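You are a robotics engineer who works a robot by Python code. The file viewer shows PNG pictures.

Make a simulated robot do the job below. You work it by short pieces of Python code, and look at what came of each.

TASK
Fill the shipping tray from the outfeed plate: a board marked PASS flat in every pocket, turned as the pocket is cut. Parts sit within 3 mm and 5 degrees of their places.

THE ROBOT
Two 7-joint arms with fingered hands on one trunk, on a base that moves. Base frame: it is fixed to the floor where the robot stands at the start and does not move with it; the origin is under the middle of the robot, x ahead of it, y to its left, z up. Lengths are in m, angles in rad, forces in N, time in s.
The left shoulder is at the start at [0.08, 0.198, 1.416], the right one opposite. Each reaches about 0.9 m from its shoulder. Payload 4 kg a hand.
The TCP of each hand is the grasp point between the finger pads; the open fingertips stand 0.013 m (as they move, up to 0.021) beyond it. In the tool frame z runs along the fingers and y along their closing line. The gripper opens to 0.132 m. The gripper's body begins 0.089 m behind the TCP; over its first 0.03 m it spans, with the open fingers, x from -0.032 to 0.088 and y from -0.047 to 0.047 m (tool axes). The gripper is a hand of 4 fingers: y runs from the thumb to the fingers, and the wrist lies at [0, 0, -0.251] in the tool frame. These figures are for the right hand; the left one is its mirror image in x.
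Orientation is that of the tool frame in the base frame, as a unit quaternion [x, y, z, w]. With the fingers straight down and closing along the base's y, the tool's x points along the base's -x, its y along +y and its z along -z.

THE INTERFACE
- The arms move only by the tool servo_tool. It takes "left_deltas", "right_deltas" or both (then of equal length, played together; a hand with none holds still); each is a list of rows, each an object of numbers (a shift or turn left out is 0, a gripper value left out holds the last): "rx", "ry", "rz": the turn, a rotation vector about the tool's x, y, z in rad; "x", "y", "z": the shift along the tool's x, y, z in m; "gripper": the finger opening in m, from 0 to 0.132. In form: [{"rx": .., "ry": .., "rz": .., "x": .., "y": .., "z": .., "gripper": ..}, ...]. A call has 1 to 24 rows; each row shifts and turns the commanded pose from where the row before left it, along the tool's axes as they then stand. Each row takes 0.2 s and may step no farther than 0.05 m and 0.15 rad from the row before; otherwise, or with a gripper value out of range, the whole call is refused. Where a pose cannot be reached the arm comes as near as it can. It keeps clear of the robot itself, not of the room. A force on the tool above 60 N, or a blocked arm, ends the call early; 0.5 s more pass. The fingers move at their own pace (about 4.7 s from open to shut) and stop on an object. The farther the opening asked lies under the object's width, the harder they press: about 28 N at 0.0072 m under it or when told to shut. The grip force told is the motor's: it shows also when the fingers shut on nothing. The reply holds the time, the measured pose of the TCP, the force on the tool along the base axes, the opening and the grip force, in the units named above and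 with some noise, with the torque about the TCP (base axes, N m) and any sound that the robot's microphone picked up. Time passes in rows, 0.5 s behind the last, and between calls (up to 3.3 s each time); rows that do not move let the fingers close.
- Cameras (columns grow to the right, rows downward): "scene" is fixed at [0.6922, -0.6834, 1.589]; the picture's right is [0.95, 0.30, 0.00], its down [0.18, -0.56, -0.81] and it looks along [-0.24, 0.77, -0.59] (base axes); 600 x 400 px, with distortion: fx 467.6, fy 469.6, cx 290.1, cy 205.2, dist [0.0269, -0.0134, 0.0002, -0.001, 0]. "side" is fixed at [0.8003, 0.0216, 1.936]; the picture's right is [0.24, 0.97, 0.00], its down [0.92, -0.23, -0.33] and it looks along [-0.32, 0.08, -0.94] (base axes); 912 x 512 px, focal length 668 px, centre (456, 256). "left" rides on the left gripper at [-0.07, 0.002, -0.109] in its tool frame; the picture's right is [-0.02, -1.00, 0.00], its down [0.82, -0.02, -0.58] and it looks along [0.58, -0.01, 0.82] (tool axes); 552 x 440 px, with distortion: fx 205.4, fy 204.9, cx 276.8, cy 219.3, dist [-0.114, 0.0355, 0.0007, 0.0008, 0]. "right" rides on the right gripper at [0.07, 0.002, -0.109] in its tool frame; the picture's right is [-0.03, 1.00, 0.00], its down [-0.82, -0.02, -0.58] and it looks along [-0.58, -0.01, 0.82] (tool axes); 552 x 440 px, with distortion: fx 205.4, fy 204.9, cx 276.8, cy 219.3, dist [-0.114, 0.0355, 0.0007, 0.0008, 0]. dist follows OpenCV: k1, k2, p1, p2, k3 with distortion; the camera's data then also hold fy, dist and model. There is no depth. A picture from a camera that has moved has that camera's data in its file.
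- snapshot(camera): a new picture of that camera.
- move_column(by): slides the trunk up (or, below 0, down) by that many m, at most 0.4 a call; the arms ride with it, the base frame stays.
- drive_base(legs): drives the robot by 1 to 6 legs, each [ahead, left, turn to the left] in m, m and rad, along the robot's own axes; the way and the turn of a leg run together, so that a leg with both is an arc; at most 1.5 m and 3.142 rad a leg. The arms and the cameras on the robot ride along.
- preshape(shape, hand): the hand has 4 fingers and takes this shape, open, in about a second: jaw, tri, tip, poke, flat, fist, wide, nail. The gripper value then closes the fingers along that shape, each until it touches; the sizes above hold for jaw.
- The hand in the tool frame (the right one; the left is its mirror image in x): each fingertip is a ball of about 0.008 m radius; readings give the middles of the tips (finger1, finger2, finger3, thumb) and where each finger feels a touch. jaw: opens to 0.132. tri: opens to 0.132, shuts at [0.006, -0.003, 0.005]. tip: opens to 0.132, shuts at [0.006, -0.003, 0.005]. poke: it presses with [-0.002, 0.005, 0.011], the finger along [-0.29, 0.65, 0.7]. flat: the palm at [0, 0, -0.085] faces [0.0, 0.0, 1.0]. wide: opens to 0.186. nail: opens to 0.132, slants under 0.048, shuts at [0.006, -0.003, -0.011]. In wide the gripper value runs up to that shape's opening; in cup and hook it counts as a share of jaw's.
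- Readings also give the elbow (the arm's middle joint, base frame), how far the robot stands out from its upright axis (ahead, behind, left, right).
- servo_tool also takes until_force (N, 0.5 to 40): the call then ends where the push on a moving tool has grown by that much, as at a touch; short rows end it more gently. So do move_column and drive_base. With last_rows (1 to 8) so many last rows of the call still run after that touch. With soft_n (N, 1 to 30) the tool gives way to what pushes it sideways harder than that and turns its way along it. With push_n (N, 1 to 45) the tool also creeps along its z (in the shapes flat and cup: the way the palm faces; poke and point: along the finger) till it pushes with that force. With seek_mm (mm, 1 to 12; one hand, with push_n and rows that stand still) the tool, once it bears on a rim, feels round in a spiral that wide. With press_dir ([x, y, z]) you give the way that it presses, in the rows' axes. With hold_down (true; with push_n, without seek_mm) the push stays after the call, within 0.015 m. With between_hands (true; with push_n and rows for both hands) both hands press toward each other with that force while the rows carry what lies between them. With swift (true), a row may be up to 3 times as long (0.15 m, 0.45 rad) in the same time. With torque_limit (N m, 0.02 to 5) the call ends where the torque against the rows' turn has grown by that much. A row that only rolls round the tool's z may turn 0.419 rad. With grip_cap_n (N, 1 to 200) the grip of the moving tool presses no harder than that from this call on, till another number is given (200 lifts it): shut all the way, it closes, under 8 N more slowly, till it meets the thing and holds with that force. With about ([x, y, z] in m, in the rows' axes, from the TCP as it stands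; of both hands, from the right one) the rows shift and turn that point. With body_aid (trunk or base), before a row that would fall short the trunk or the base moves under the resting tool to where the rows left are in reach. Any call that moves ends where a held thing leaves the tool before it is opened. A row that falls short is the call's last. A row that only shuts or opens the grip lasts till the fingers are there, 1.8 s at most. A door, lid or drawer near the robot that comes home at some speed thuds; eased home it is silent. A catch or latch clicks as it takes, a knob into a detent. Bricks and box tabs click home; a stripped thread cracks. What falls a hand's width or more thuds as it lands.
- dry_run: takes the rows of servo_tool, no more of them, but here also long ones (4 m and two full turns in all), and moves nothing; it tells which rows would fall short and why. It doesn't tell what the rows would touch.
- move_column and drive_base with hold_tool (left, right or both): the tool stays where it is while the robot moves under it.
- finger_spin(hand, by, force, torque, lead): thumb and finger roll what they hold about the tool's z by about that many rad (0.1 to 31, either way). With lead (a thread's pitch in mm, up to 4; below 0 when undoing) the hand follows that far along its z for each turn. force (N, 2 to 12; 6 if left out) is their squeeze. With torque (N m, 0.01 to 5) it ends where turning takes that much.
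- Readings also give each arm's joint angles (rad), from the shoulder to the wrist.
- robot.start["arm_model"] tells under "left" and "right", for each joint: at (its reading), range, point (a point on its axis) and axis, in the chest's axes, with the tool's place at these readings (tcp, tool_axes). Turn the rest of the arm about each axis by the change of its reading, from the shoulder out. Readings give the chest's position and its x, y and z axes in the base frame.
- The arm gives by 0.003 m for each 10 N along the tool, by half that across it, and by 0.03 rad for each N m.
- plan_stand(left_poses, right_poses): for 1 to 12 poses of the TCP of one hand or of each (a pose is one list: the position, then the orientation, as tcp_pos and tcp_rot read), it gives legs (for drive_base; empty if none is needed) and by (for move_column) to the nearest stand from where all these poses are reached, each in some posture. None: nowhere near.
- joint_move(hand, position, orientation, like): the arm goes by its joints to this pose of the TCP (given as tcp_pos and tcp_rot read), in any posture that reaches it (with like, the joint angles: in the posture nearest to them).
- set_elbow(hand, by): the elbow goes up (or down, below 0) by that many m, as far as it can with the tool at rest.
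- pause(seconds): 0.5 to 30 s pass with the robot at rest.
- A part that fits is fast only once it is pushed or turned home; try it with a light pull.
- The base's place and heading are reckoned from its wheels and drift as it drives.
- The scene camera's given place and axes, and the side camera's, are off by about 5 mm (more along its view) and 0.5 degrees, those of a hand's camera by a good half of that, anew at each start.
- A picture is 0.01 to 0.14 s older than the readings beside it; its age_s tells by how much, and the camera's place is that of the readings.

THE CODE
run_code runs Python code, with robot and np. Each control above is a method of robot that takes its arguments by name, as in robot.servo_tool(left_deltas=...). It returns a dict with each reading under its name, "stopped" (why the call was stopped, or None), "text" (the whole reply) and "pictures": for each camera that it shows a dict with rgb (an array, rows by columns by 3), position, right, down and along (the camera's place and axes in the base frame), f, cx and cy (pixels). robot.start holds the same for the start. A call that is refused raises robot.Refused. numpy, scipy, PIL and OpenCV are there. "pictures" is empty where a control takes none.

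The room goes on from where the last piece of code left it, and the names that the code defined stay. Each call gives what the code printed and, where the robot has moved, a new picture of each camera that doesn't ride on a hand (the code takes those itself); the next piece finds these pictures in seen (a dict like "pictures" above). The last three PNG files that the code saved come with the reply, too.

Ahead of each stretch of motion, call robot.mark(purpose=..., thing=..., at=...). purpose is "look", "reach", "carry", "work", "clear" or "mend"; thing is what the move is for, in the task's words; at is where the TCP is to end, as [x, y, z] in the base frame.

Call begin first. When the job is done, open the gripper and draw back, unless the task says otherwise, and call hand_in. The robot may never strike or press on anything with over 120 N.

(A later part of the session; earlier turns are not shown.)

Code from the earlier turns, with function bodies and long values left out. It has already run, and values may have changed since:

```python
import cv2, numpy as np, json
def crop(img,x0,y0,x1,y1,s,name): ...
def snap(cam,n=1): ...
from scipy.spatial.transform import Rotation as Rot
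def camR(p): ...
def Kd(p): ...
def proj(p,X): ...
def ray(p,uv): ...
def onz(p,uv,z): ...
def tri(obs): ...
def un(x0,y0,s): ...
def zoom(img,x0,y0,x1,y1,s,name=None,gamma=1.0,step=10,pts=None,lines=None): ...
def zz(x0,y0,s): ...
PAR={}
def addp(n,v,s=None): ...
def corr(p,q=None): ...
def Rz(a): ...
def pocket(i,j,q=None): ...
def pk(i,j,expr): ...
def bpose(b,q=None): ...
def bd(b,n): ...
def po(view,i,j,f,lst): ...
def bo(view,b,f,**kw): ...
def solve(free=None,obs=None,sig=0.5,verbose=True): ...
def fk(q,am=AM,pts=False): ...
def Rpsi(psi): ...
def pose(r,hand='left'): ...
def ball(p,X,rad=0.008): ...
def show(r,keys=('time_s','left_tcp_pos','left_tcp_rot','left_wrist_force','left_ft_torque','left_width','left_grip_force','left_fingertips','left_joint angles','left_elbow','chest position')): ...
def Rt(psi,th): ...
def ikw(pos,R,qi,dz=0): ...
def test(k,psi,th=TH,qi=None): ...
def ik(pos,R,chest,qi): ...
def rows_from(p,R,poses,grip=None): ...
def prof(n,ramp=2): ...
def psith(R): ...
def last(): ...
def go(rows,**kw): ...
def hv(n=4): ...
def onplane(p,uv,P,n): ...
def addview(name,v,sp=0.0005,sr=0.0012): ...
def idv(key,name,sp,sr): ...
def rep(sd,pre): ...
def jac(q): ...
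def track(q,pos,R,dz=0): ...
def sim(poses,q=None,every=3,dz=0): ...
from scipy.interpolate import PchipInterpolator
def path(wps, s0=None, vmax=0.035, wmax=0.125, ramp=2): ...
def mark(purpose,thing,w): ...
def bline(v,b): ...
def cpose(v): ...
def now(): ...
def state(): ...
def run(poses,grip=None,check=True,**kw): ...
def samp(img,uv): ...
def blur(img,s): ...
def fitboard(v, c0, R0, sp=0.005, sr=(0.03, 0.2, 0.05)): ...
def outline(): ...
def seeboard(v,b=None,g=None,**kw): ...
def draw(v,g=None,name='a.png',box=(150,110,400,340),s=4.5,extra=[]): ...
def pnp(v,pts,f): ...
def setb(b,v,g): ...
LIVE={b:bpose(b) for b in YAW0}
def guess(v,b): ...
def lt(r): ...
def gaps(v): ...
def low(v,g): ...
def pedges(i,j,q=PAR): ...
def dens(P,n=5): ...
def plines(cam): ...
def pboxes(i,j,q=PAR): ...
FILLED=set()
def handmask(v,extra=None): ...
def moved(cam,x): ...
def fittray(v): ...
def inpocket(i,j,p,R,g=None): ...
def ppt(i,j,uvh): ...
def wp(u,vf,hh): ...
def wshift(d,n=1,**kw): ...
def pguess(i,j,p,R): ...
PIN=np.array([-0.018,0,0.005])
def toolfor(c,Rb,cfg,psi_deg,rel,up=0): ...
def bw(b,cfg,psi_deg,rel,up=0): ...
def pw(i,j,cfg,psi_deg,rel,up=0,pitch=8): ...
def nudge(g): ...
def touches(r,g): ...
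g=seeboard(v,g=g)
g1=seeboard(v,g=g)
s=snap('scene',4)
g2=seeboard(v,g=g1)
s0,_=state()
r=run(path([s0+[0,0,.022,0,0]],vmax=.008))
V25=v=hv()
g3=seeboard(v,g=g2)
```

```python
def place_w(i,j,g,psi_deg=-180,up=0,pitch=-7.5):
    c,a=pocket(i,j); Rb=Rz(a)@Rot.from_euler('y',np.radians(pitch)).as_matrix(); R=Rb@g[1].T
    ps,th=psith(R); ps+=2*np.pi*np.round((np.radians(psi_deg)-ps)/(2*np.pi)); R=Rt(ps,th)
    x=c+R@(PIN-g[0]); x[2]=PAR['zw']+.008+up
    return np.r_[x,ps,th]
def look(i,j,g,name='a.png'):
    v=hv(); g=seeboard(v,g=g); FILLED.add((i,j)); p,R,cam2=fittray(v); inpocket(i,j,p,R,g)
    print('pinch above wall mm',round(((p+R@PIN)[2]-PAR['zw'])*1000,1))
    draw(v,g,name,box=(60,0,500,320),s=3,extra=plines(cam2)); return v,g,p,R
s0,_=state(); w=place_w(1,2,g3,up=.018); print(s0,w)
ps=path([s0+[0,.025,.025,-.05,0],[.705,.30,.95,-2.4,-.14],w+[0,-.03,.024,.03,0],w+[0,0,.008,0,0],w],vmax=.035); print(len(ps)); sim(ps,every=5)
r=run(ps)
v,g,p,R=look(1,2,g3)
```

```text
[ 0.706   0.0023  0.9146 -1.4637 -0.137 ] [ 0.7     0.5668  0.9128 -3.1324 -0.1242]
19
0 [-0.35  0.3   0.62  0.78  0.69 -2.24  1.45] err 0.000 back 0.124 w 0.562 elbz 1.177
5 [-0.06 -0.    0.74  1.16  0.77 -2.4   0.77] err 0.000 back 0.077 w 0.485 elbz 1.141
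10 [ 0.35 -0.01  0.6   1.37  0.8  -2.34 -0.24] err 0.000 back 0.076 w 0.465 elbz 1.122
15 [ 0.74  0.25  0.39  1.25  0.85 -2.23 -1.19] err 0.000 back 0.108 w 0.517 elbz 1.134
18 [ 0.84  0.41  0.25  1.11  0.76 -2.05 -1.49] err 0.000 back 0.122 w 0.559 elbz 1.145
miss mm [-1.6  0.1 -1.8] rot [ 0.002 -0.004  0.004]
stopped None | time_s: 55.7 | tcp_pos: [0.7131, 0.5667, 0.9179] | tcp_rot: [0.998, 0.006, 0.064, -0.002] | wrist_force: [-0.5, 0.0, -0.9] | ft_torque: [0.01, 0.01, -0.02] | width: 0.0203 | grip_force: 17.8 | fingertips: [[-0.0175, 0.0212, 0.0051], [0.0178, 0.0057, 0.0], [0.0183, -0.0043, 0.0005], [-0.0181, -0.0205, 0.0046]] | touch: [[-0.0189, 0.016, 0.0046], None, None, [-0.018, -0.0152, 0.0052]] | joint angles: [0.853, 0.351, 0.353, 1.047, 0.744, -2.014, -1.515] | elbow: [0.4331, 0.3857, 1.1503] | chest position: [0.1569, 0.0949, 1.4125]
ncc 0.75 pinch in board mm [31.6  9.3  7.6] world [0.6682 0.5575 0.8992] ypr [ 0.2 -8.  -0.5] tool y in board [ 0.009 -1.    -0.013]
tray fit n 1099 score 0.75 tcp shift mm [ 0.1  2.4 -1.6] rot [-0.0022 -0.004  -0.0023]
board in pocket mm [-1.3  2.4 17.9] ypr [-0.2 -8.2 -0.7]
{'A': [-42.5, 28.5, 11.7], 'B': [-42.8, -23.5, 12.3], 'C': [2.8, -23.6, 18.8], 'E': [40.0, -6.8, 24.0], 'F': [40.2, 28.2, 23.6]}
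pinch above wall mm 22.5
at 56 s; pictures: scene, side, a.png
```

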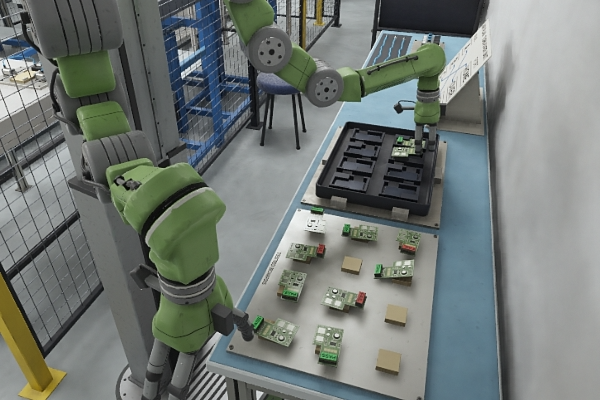

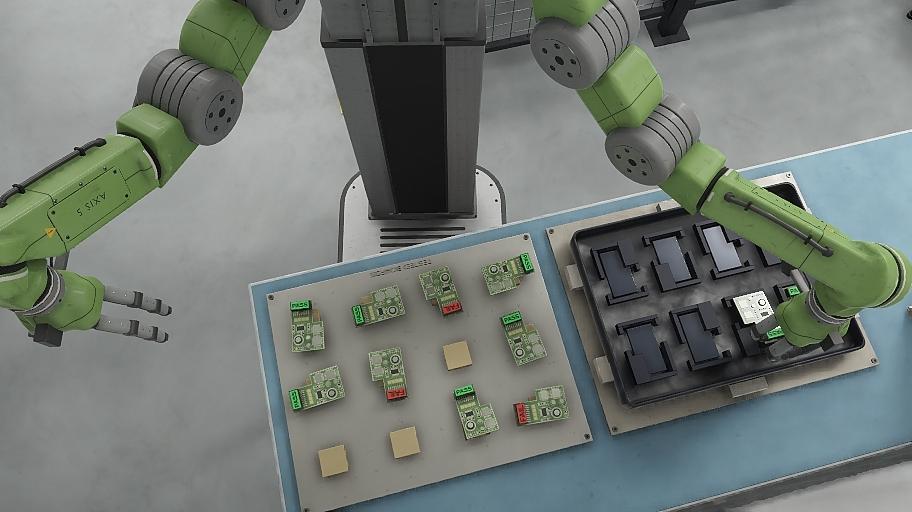

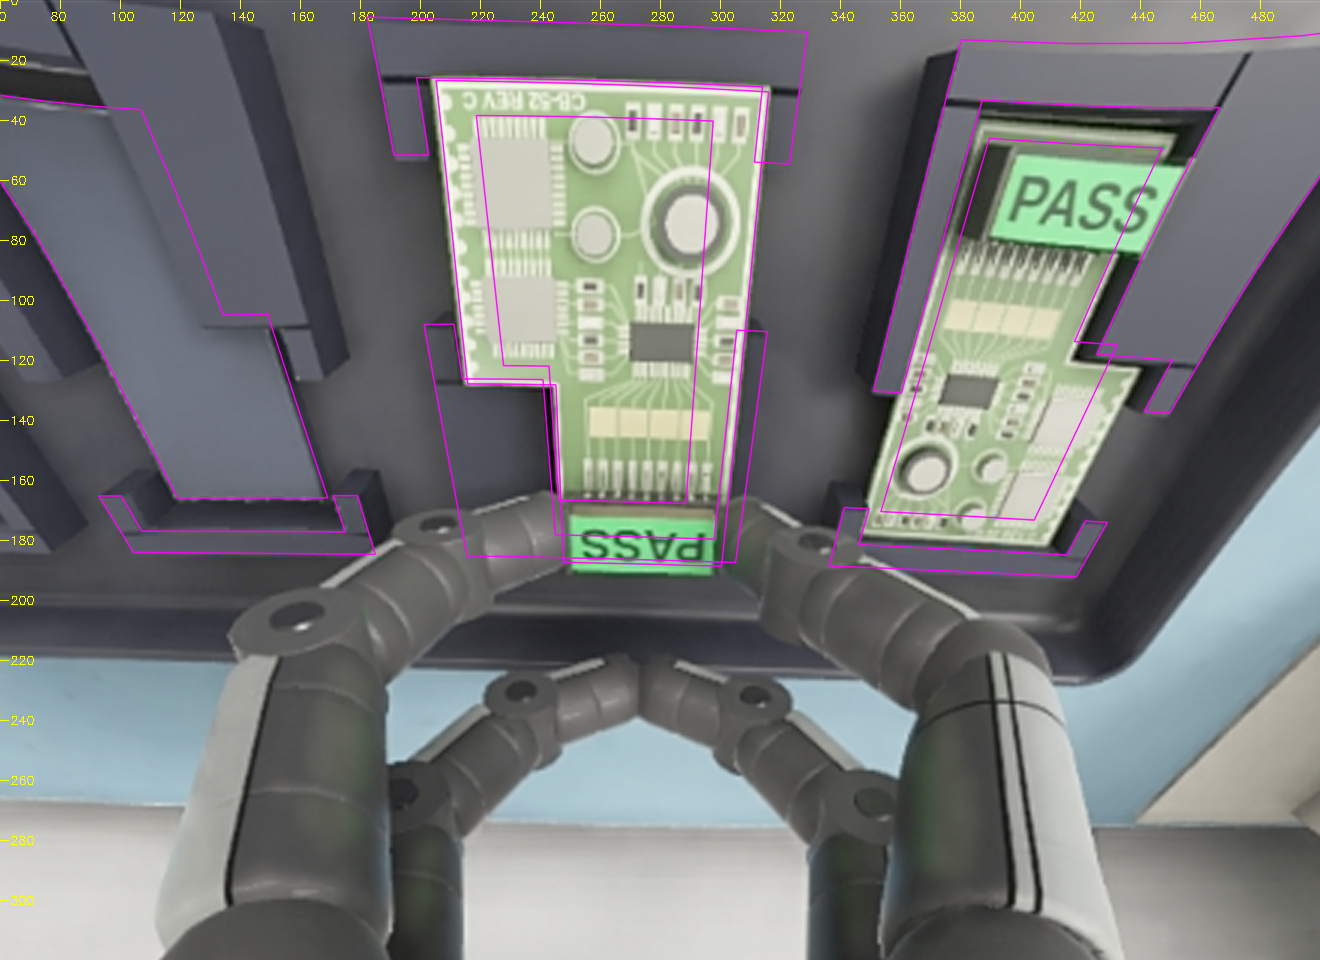

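```python
def err(i,j,p,R,g):
    c,a=pocket(i,j); e=c-(p+R@g[0]); e[2]=PAR['zw']+.008-(p+R@PIN)[2]
    dy=Rot.from_matrix(Rz(a).T@R@g[1]).as_euler('ZYX')[0]
    return e,-dy
e,dy=err(1,2,p,R,g)
r=go(wshift([e[0],e[1],-.0015],2)); 
v=hv(2); g=seeboard(v,g=g); p,R,cam2=fittray(v); inpocket(1,2,p,R,g); e,dy=err(1,2,p,R,g); print(e)
if np.hypot(e[0],e[1])<.0012:
    r=go(wshift([e[0]*.7,e[1]*.7,-.0015],1)+wshift([0,0,e[2]+.0015],4),until_force=3); show(r)
v,g,p,R=look(1,2,g)
```

```text
ncc 0.75 pinch in board mm [31.6  9.3  7.7] world [0.6689 0.5568 0.8976] ypr [ 0.2 -7.9 -0.5] tool y in board [ 0.01  -1.    -0.014]
tray fit n 1047 score 0.77 tcp shift mm [ 0.4  0.9 -1.2] rot [-0.0027 -0.0051  0.0007]
board in pocket mm [-0.2 -0.1 16.8] ypr [-0.  -8.2 -0.7]
{'A': [-41.6, 25.9, 10.5], 'B': [-41.7, -26.1, 11.1], 'C': [3.9, -26.1, 17.7], 'E': [41.1, -9.1, 22.9], 'F': [41.2, 25.9, 22.4]}
[ 0.0002  0.0001 -0.0134]
stopped stopped in row 5 (left hand): the force on the tool changed by as much as was asked; the commanded pose now lies on the row's line, as far along as the tool got | time_s: 58.4 | tcp_pos: [0.7169, 0.5655, 0.9061] | tcp_rot: [0.998, 0.006, 0.064, -0.001] | wrist_force: [0.2, 0.0, 1.0] | ft_torque: [0.02, -0.01, 0.02] | width: 0.0203 | grip_force: 17.9 | fingertips: [[-0.0175, 0.0212, 0.0051], [0.0178, 0.0057, 0.0], [0.0183, -0.0043, 0.0005], [-0.0181, -0.0205, 0.0046]] | touch: [[-0.0183, 0.0157, 0.0046], None, None, [-0.0193, -0.0154, 0.0057]] | joint angles: [0.846, 0.361, 0.326, 1.028, 0.716, -1.963, -1.536] | elbow: [0.4329, 0.3837, 1.1465] | chest position: [0.1569, 0.095, 1.4125]
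ncc 0.76 pinch in board mm [31.5  9.2  7.9] world [0.6707 0.5551 0.8883] ypr [ 0.3 -6.4 -0.1] tool y in board [ 0.008 -1.    -0.005]
tray fit n 954 score 0.79 tcp shift mm [-0.5  2.5 -2.4] rot [-0.0019 -0.002  -0.0011]
board in pocket mm [0.6 0.  6.4] ypr [ 0.  -6.6 -0.2]
{'A': [-40.9, 26.0, 1.5], 'B': [-40.9, -26.0, 1.7], 'C': [4.8, -26.0, 6.9], 'E': [42.1, -9.0, 11.2], 'F': [42.1, 26.0, 11.0]}
pinch above wall mm 10.3
at 58 s; pictures: scene, side, a.png
```

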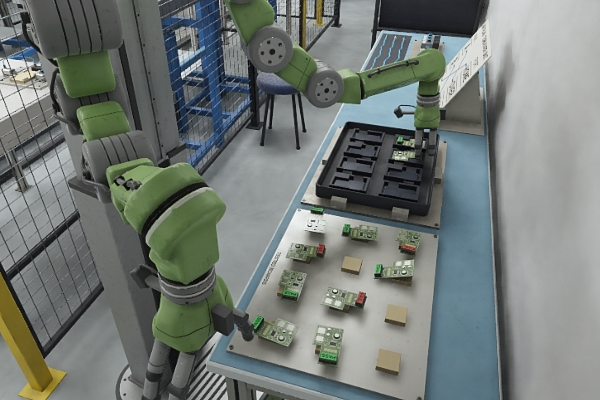

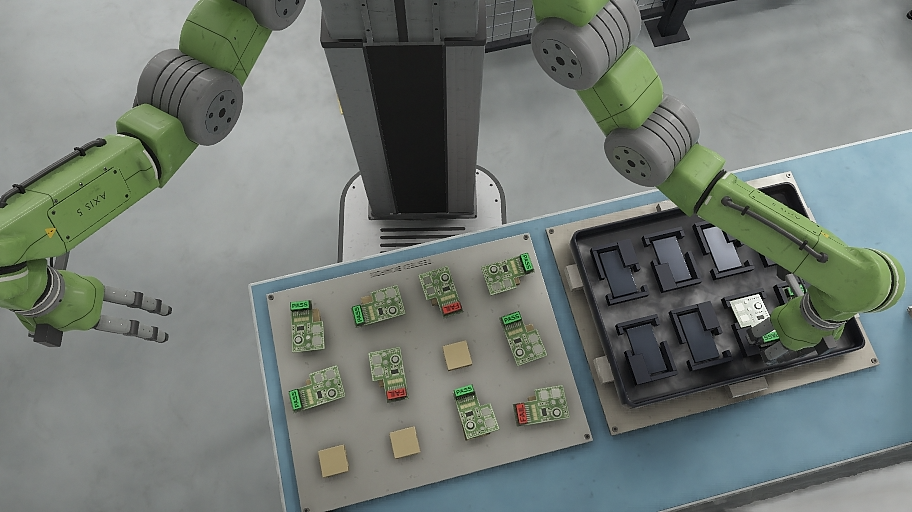

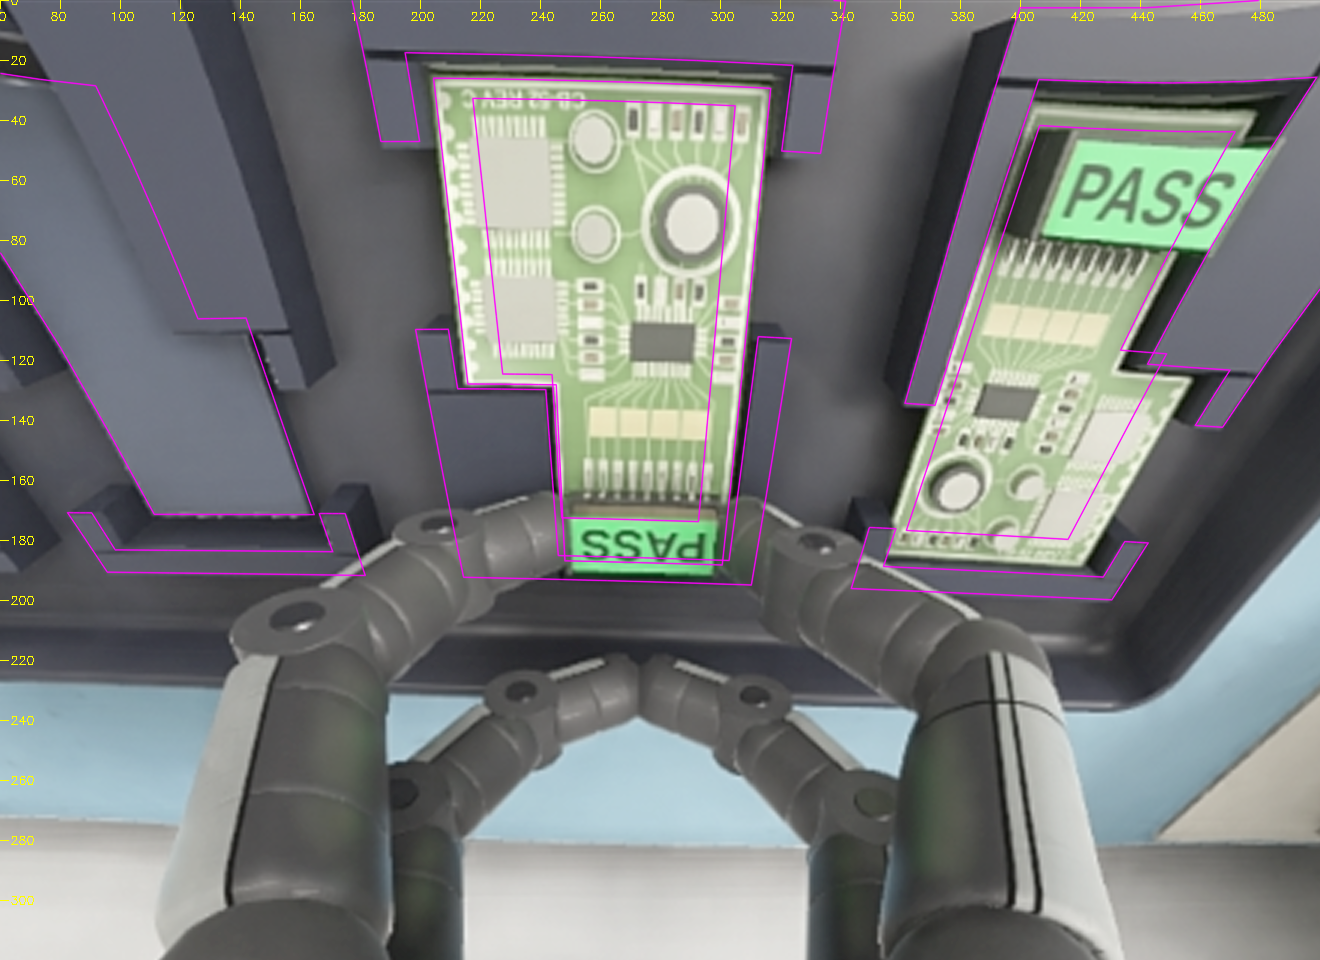

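```python
r=go(wshift([-.0003,0,-.0022],2)); show(r)
v=hv(2); g=seeboard(v,g=g); p,R,cam2=fittray(v); inpocket(1,2,p,R,g); print(err(1,2,p,R,g))
mark('clear','board in the far row, third pocket',state()[0]+[0,0,.04,0,0])
r=go([dict(gripper=.040)]); lt(r)
v,g,p,R=look(1,2,pguess(1,2,p,R))
```

```text
stopped None | time_s: 58.8 | tcp_pos: [0.7165, 0.5655, 0.906] | tcp_rot: [0.998, 0.006, 0.065, -0.002] | wrist_force: [0.4, -0.2, 3.8] | ft_torque: [0.01, 0.09, -0.01] | width: 0.0205 | grip_force: 17.7 | fingertips: [[-0.0175, 0.0212, 0.0051], [0.0178, 0.0057, 0.0], [0.0183, -0.0043, 0.0005], [-0.0181, -0.0205, 0.0046]] | touch: [[-0.0195, 0.0168, 0.0066], None, None, [-0.0186, -0.0159, 0.0059]] | joint angles: [0.848, 0.358, 0.328, 1.03, 0.714, -1.962, -1.539] | elbow: [0.4329, 0.3837, 1.1465] | chest position: [0.1567, 0.0948, 1.4126]
ncc 0.76 pinch in board mm [31.5  9.2  7.8] world [0.6695 0.556  0.887 ] ypr [ 0.3 -6.6  0.2] tool y in board [ 0.008 -1.    -0.004]
tray fit n 940 score 0.78 tcp shift mm [ 0.4  1.7 -1.3] rot [-0.0049 -0.001  -0.0023]
board in pocket mm [0.3 0.  6.2] ypr [-0.  -6.7 -0.1]
{'A': [-41.2, 26.0, 1.3], 'B': [-41.3, -25.9, 1.4], 'C': [4.4, -25.9, 6.8], 'E': [41.8, -9.0, 11.1], 'F': [41.8, 26.0, 11.0]}
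(array([-0.0003, -0.    , -0.0022]), np.float64(8.429707377103756e-05))
time_s: 60.7
left_tcp_pos: [0.7164, 0.5655, 0.9061]
left_tcp_rot: [0.998, 0.006, 0.064, -0.001]
left_wrist_force: [0.9, -0.2, 0.8]
left_mean force: [-0.05, 0.19, 0.68]
left_ft_torque: [-0.02, -0.04, 0.03]
left_width: 0.0415
left_grip_force: 0.1
left_fingertips: [[-0.0177, 0.0341, 0.0056], [0.0186, 0.0274, 0.0048], [0.0182, -0.0263, 0.0051], [-0.0179, -0.0279, 0.0062]]
left_touch: [[-0.0234, 0.0335, 0.0136], -, -, -]
left_joint angles: [0.848, 0.36, 0.328, 1.028, 0.717, -1.965, -1.538]
stops so far: 1
ncc 0.71 pinch in board mm [30.1  8.2 15.4] world [0.6699 0.5568 0.8829] ypr [ 0.4 -0.6 -0.5] tool y in board [ 0.008 -1.    -0.013]
tray fit n 976 score 0.76 tcp shift mm [ 0.4  1.7 -1.3] rot [-0.0049 -0.0008 -0.0023]
board in pocket mm [0.7 0.9 2.1] ypr [ 0.  -0.6 -0.8]
{'A': [-41.1, 26.8, 1.3], 'B': [-41.1, -25.1, 2.0], 'C': [4.9, -25.1, 2.5], 'E': [42.5, -8.1, 2.7], 'F': [42.5, 26.9, 2.2]}
pinch above wall mm 10.4
at 61 s; pictures: scene, side, a.png
```

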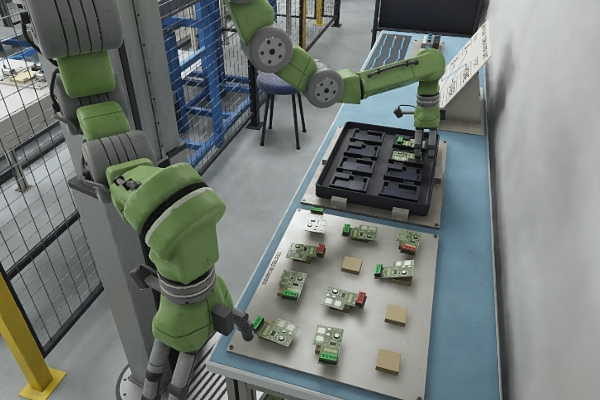

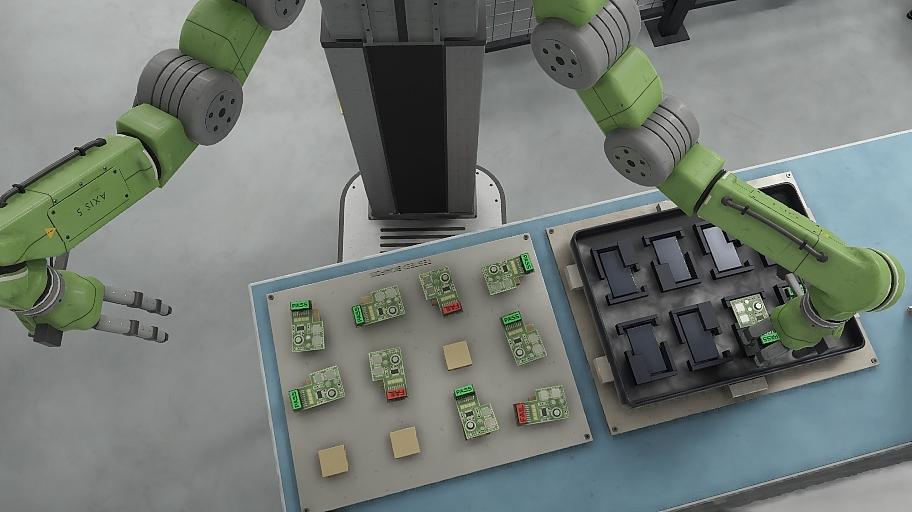

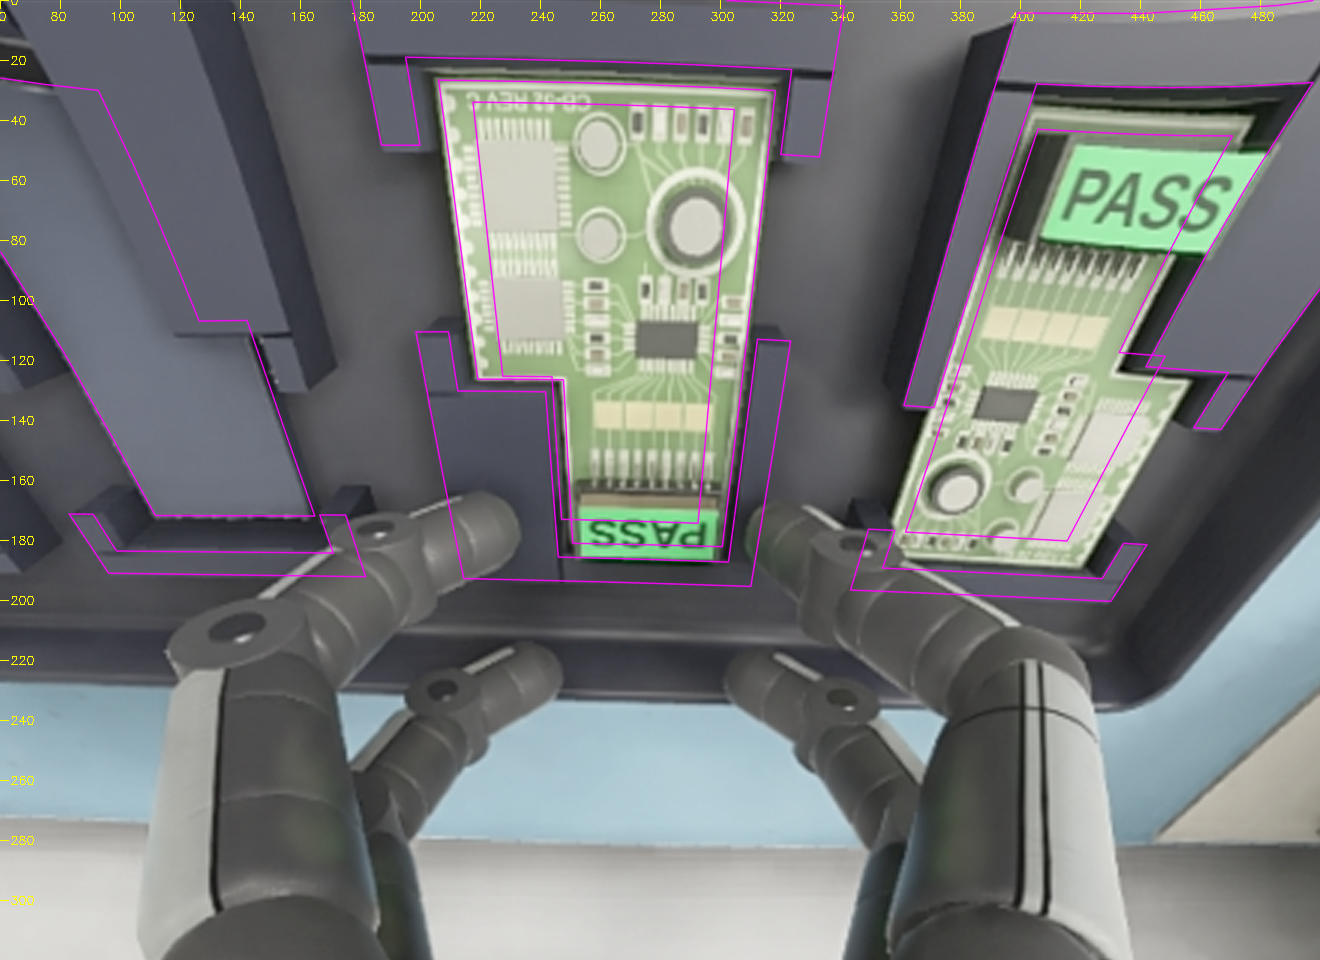

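```python
def hv(n=3):
    robot.snapshot(camera='left'); v=snap('left',n); v['cam']='left'; v['r']=last(); return v
def path(wps,s0=None,vmax=0.035,wmax=0.125,ramp=2,ends=None):
    if s0 is None: s0,dR=state()
    else: dR=np.zeros(3)
    W=np.array([s0]+[np.array(w,float) for w in wps])
    cost=lambda D:np.maximum(np.linalg.norm(D[:,:3],axis=1)/vmax,np.linalg.norm(D[:,3:],axis=1)/wmax)
    t=np.r_[0,np.cumsum(cost(np.diff(W,axis=0))+1e-6)]; f=PchipInterpolator(t,W)
    tt=np.linspace(0,t[-1],800); L=np.r_[0,np.cumsum(cost(np.diff(f(tt),axis=0)))]
    if ends is None: S=prof(int(np.ceil(L[-1]+0.8*ramp)),ramp)
    else:
        w=np.r_[ends,np.ones(max(0,int(np.ceil(L[-1]-2*sum(ends))))),ends[::-1]]; S=np.cumsum(w)/w.sum()
    out=[]
    for s in S:
        w=f(np.interp(s*L[-1],L,tt)); R=Rt(w[3],w[4])@Rot.from_rotvec(dR*(1-s)).as_matrix(); out.append((w[:3]-R@PIN,R))
    return out
def arch(w,ztop=.95,xmin=.62,rise=.018):
    s0,_=state(); D=np.linalg.norm(w[:2]-s0[:2]); k=min(.2,.04/D)
    a=s0+(w-s0)*k; b=s0+(w-s0)*(1-k); m=(s0+w)/2; a[2]=ztop-.012; b[2]=ztop-.008; m[2]=ztop
    dx=max(0,xmin-m[0]); m[0]+=dx; a[0]+=dx*k*3; b[0]+=dx*k*3
    return path([s0+[0,0,rise,0,0],a,m,b,w+[0,0,.012,0,0],w],vmax=.043,wmax=.135,ends=[.15,.4,.7])
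def approach(b,cfg,psi,rel,name,**kw):
    mark('reach',name,bw(b,cfg,psi,rel))
    ps=arch(bw(b,cfg,psi,rel,.02),**kw); print(len(ps)); sim(ps,every=0)
    r=run(ps,.042); assert not r['stopped']
    v=hv(); g=seeboard(v,g=guess(v,b)); draw(v,g,box=(130,0,420,320),s=3); return v,g
def grasp(b,cfg,psi,rel,v,g):
    old=LIVE[b][0].copy(); setb(b,v,g); assert np.linalg.norm(old-LIVE[b][0])<.006
    r=run(path([bw(b,cfg,psi,rel,.011),bw(b,cfg,psi,rel,.0005)],vmax=.01)); assert not r['stopped']
    v=hv(); g=seeboard(v,g=guess(v,b)); d=nudge(g); assert np.linalg.norm(list(d.values()))<.004
    r=go([dict(d,gripper=.038),dict(gripper=0.0),dict()],grip_cap_n=18); show(r)
    v=hv(); g=seeboard(v,g=g); touches(r,g); draw(v,g,box=(130,0,420,320),s=3); return g
v,g=approach('b10','C',-266,-10,'board marked PASS (middle row, first)')
```

```text
23
22 [-0.69  0.58  0.2   0.84  0.66 -1.79 -1.61] err 0.000 back 0.149 w 0.599 elbz 1.176
miss mm [ 0.8 -0.7  1.4] rot [-0.003  0.003  0.003]
stopped None | time_s: 66.4 | tcp_pos: [0.6146, -0.1979, 0.9112] | tcp_rot: [0.731, -0.676, 0.062, 0.062] | wrist_force: [0.0, 0.8, 0.0] | ft_torque: [-0.02, -0.01, 0.0] | width: 0.0422 | grip_force: 0.0 | fingertips: [[-0.0181, 0.0288, 0.0055], [0.0173, 0.0296, 0.0043], [0.0183, -0.0294, 0.005], [-0.0177, -0.0289, 0.0055]] | joint angles: [-0.682, 0.524, 0.293, 0.822, 0.665, -1.801, -1.599] | elbow: [0.4229, 0.0859, 1.1743] | chest position: [0.1581, 0.0933, 1.4096]
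ncc 0.81 pinch in board mm [28.9  7.3 28.8] world [ 0.6051 -0.1558  0.8731] ypr [-85.7  -1.7  -0.7] tool y in board [ 0.002 -1.    -0.008]
at 66 s; pictures: scene, side, a.png
```

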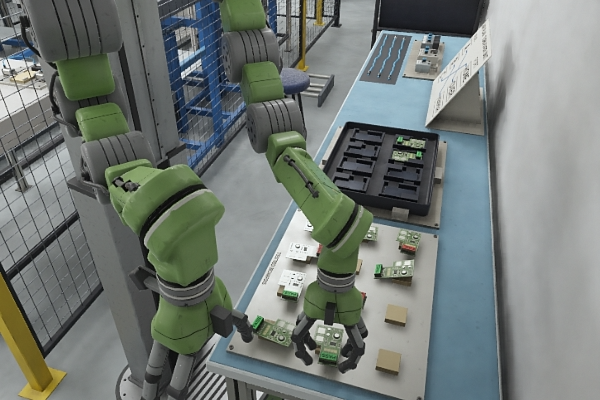

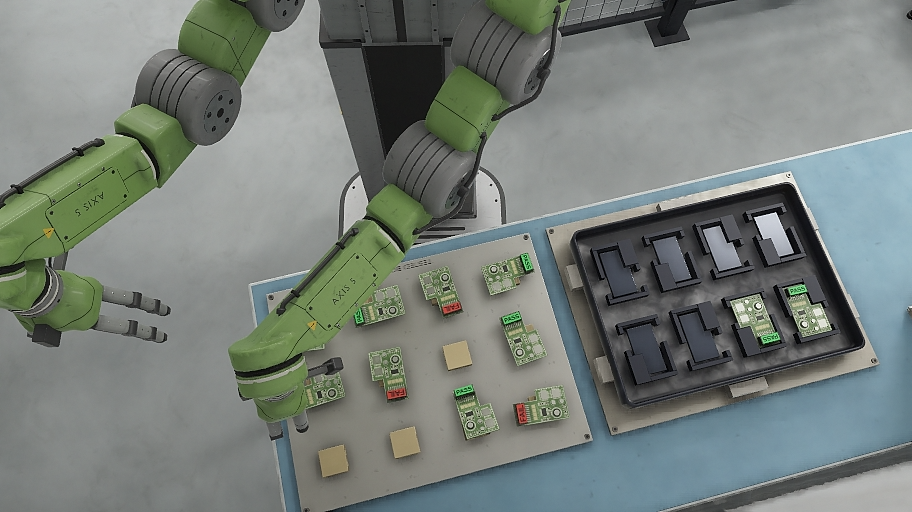

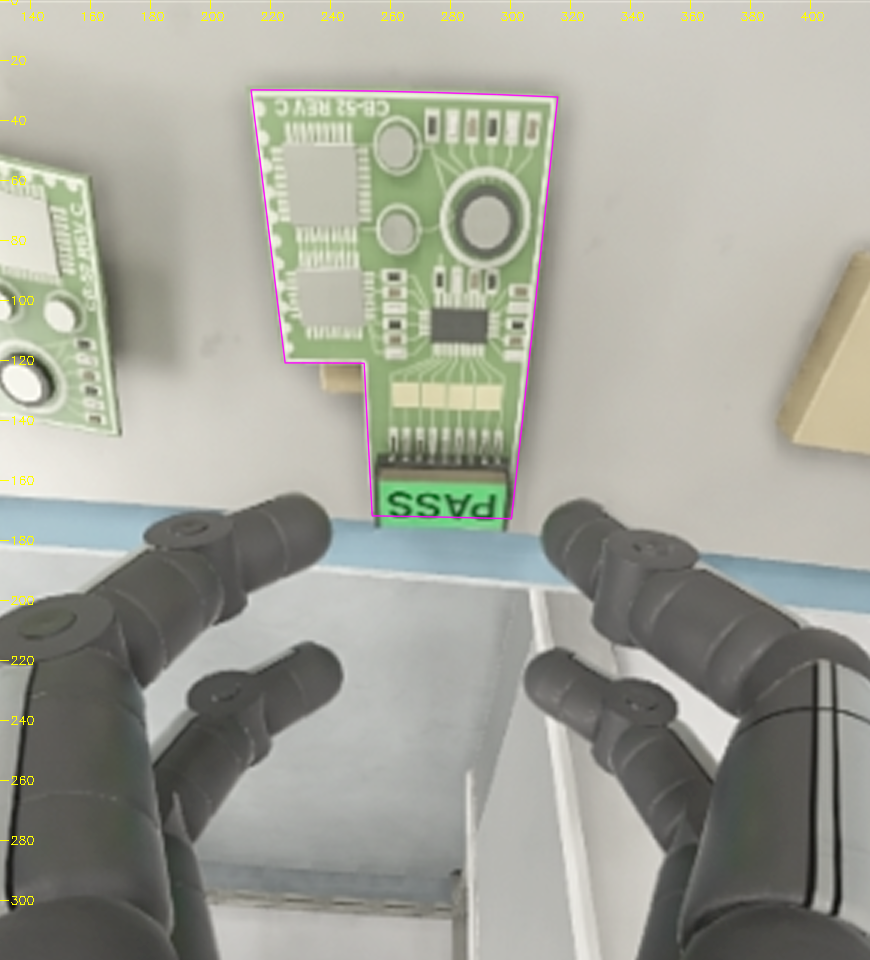

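```python
def setb(b,v,g):
    p,R=cpose(v); e=Rot.from_matrix(R@g[1]).as_euler('ZYX'); Rb=Rot.from_euler('ZYX',[e[0],e[1] if abs(e[1])>.1 else 0,0]).as_matrix()
    k=np.array([.02,.008,.004]); LIVE[b]=(p+R@(g[0]+g[1]@k)-Rb@k,Rb)
g=grasp('b10','C',-266,-10,v,g)
```

```text
miss mm [-1.5 -0.3 -0.6] rot [ 0.001 -0.005 -0.005]
stopped None | time_s: 67.7 | tcp_pos: [0.6132, -0.2027, 0.8895] | tcp_rot: [0.728, -0.68, 0.064, 0.057] | wrist_force: [-0.4, 0.0, -0.1] | ft_torque: [0.0, -0.02, 0.0] | width: 0.0422 | grip_force: 0.1 | fingertips: [[-0.0181, 0.0288, 0.0055], [0.0173, 0.0296, 0.0043], [0.0183, -0.0294, 0.005], [-0.0177, -0.0289, 0.0055]] | joint angles: [-0.691, 0.565, 0.232, 0.771, 0.614, -1.705, -1.649] | elbow: [0.4213, 0.0854, 1.1761] | chest position: [0.158, 0.0933, 1.4096]
ncc 0.79 pinch in board mm [31.8  6.8  8.1] world [ 0.6048 -0.1552  0.8731] ypr [-85.7  -0.7  -0.7] tool y in board [-0.006 -1.    -0.017]
stopped None | time_s: 70.2 | tcp_pos: [0.6153, -0.2003, 0.8898] | tcp_rot: [0.728, -0.68, 0.064, 0.057] | wrist_force: [0.2, -0.1, 0.4] | ft_torque: [0.0, -0.02, 0.01] | width: 0.017 | grip_force: 17.9 | fingertips: [[-0.0182, 0.0214, 0.006], [0.0184, 0.006, 0.0035], [0.0181, -0.0041, 0.0039], [-0.0181, -0.0202, 0.006]] | touch: [[-0.018, 0.0167, 0.0056], None, None, [-0.0183, -0.0154, 0.0042]] | joint angles: [-0.688, 0.567, 0.23, 0.77, 0.614, -1.705, -1.655] | elbow: [0.421, 0.0828, 1.1744] | chest position: [0.1581, 0.0932, 1.4096]
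ncc 0.77 pinch in board mm [31.4  9.   7.6] world [ 0.6041 -0.1551  0.873 ] ypr [-85.9  -1.5  -1.1] tool y in board [-0.003 -1.    -0.022]
  touch in board [31.5 -7.7  6.7] from ball centre [0.2 4.7 0.5]
  touch in board [31.1 24.3  8.7] from ball centre [-0.5 -4.8  1.6]
at 70 s; pictures: scene, side, a.png
```

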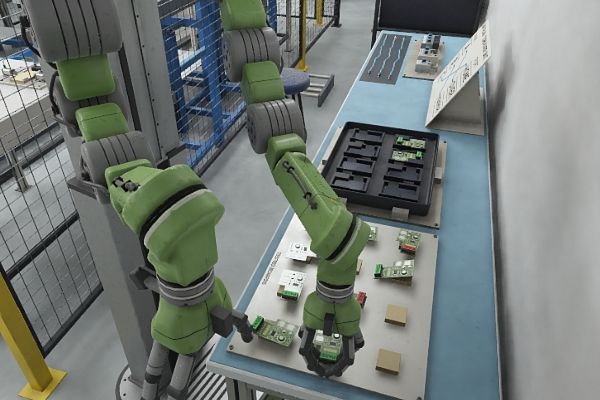

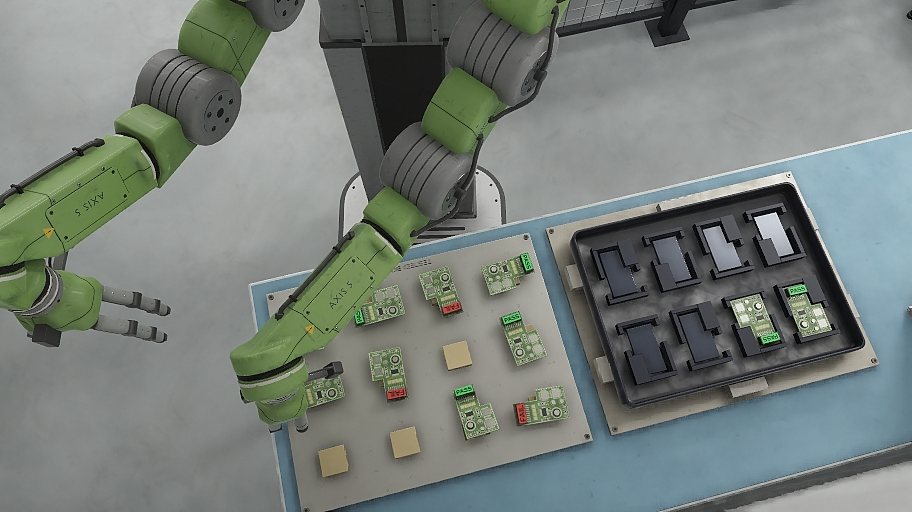

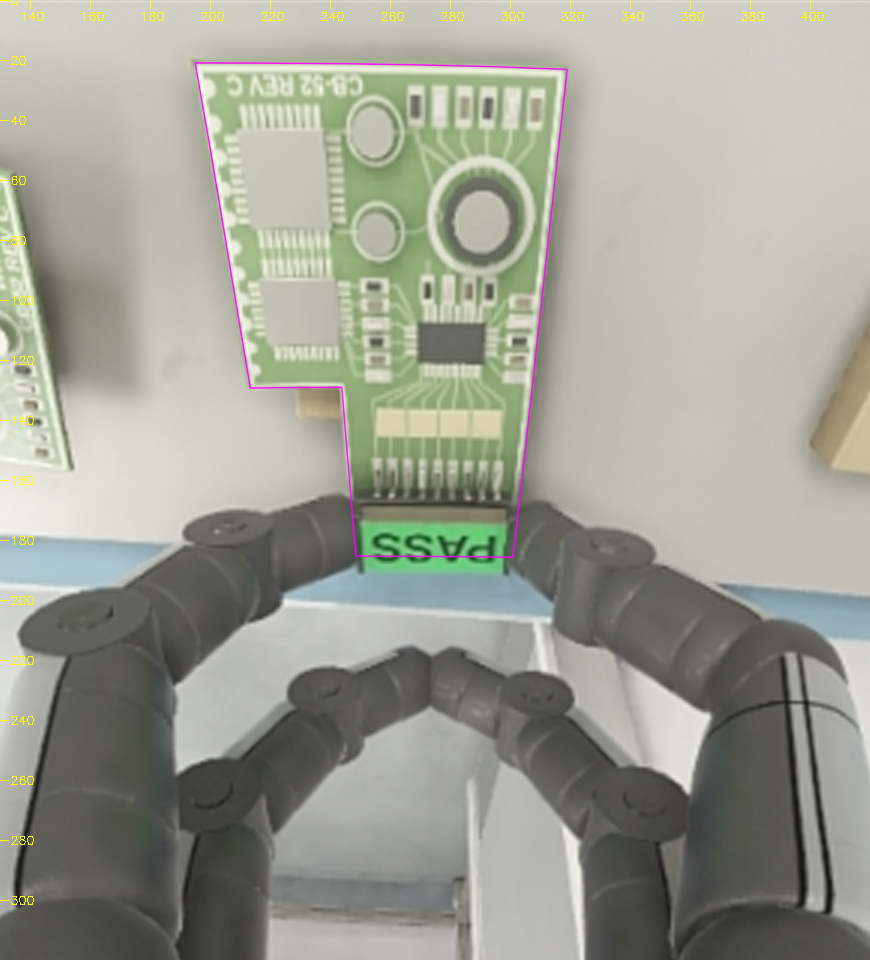

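```python
BIAS=np.array([.0003,.0018,-.0014]); ZT=.0103
def place_w(i,j,g,psi_deg=-180,up=0,pitch=-7.5):
    c,a=pocket(i,j); Rb=Rz(a)@Rot.from_euler('y',np.radians(pitch)).as_matrix(); R=Rb@g[1].T
    ps,th=psith(R); ps+=2*np.pi*np.round((np.radians(psi_deg)-ps)/(2*np.pi))
    for _ in range(2): ps-=Rot.from_matrix(Rz(a).T@Rt(ps,th)@g[1]).as_euler('ZYX')[0]
    R=Rt(ps,th); x=c+R@(PIN-g[0]); x[2]=PAR['zw']+ZT+up
    return np.r_[x-BIAS,ps,th]
def err(i,j,p,R,g):
    c,a=pocket(i,j); e=c+Rz(a)@[-.0002,-.0002,0]-(p+R@g[0]); e[2]=PAR['zw']+ZT-(p+R@PIN)[2]
    return e,-Rot.from_matrix(Rz(a).T@R@g[1]).as_euler('ZYX')[0]
def arch(w,ztop=.95,xmin=.62,rise=.018):
    s0,_=state(); D=np.linalg.norm(w[:2]-s0[:2]); k=min(.2,.04/D)
    a=s0+(w-s0)*k; b=s0+(w-s0)*(1-k); m=(s0+w)/2; a[2]=ztop-.015; b[2]=ztop-.008; m[2]=ztop
    dx=max(0,xmin-m[0]); m[0]+=dx; a[0]+=dx*k*3; b[0]+=dx*k*3
    W=([s0+[0,0,rise,0,0]] if rise else [])+[a,m,b,w+[0,0,.010,0,0],w]
    for vm in (.040,.043,.046,.048):
        ps=path(W,vmax=vm,wmax=.135,ends=[.15,.4,.7])
        if len(ps)<=24: break
    return ps
def carry(i,j,g,name,**kw):
    mark('carry',name,place_w(i,j,g))
    r=run(path([state()[0]+[0,0,.024,0,0]],vmax=.012)); v=hv(1); g1=seeboard(v,g=g)
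    assert r['left_grip_force']>14 and np.linalg.norm(g1[0]-g[0])<.002
    ps=arch(place_w(i,j,g1,up=.016),rise=0,**kw); print(len(ps)); sim(ps,every=4)
    r=run(ps); assert not r['stopped']
    return look(i,j,g1)
v,g,p,R=carry(0,3,g,'board marked PASS to the near row, fourth pocket',xmin=.66)
```

```text
miss mm [0.8 1.4 0.7] rot [-0.004  0.002  0.001]
stopped None | time_s: 71.4 | tcp_pos: [0.6162, -0.2006, 0.9145] | tcp_rot: [0.728, -0.68, 0.063, 0.062] | wrist_force: [0.3, -0.6, -0.3] | ft_torque: [0.01, -0.01, 0.0] | width: 0.017 | grip_force: 17.8 | fingertips: [[-0.0182, 0.0214, 0.006], [0.0184, 0.006, 0.0035], [0.0181, -0.0041, 0.0039], [-0.0181, -0.0202, 0.006]] | touch: [[-0.0176, 0.0168, 0.0046], None, None, [-0.0184, -0.0147, 0.0048]] | joint angles: [-0.684, 0.538, 0.295, 0.806, 0.665, -1.803, -1.607] | elbow: [0.4237, 0.0842, 1.1793] | chest position: [0.158, 0.0932, 1.4096]
ncc 0.77 pinch in board mm [31.5  9.   7.5] world [ 0.6048 -0.1539  0.8969] ypr [-85.6  -3.1  -0.9] tool y in board [-0.005 -1.    -0.014]
23
0 [-0.68  0.54  0.3   0.8   0.67 -1.81 -1.6 ] err 0.000 back 0.145 w 0.594 elbz 1.180
4 [-0.47  0.11  0.6   1.17  0.84 -2.14 -1.38] err 0.000 back 0.093 w 0.503 elbz 1.139
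8 [-0.08 -0.21  0.74  1.43  0.94 -2.26 -1.35] err 0.000 back 0.042 w 0.429 elbz 1.119
12 [ 0.4  -0.3   0.76  1.52  1.01 -2.3  -1.47] err 0.000 back 0.032 w 0.408 elbz 1.115
16 [ 0.87 -0.2   0.72  1.45  1.04 -2.3  -1.62] err 0.000 back 0.055 w 0.430 elbz 1.116
20 [ 1.21  0.1   0.56  1.22  0.96 -2.15 -1.78] err 0.000 back 0.083 w 0.501 elbz 1.131
22 [ 1.23  0.13  0.5   1.19  0.91 -2.07 -1.85] err 0.000 back 0.085 w 0.516 elbz 1.128
miss mm [-0.1  0.4  1.3] rot [0.001 0.001 0.002]
stopped None | time_s: 77.1 | tcp_pos: [0.5803, 0.656, 0.9266] | tcp_rot: [0.992, -0.001, 0.125, 0.0] | wrist_force: [-0.1, 0.5, -0.3] | ft_torque: [-0.03, -0.02, -0.01] | width: 0.017 | grip_force: 18.2 | fingertips: [[-0.0182, 0.0214, 0.006], [0.0184, 0.006, 0.0035], [0.0181, -0.0041, 0.0039], [-0.0181, -0.0202, 0.006]] | touch: [[-0.0179, 0.0159, 0.0048], None, None, [-0.0174, -0.0146, 0.0041]] | joint angles: [1.236, 0.091, 0.579, 1.124, 0.895, -2.037, -1.873] | elbow: [0.3585, 0.3976, 1.1364] | chest position: [0.1584, 0.0955, 1.4126]
ncc 0.69 pinch in board mm [31.4  9.1  7.7] world [0.535  0.6478 0.9043] ypr [ 0.1 -7.5 -1.1] tool y in board [-0.002 -1.    -0.02 ]
tray fit n 1628 score 0.86 tcp shift mm [-0.1  1.1 -1.1] rot [-0.0024 -0.0024 -0.002 ]
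board in pocket mm [-0.4 -0.3 23.7] ypr [-0.2 -7.6 -1.2]
{'A': [-41.6, 25.8, 17.6], 'B': [-42.0, -26.1, 18.6], 'C': [3.6, -26.2, 24.8], 'E': [41.0, -9.4, 29.4], 'F': [41.2, 25.6, 28.7]}
pinch above wall mm 27.9
at 77 s; pictures: scene, side, a.png
```

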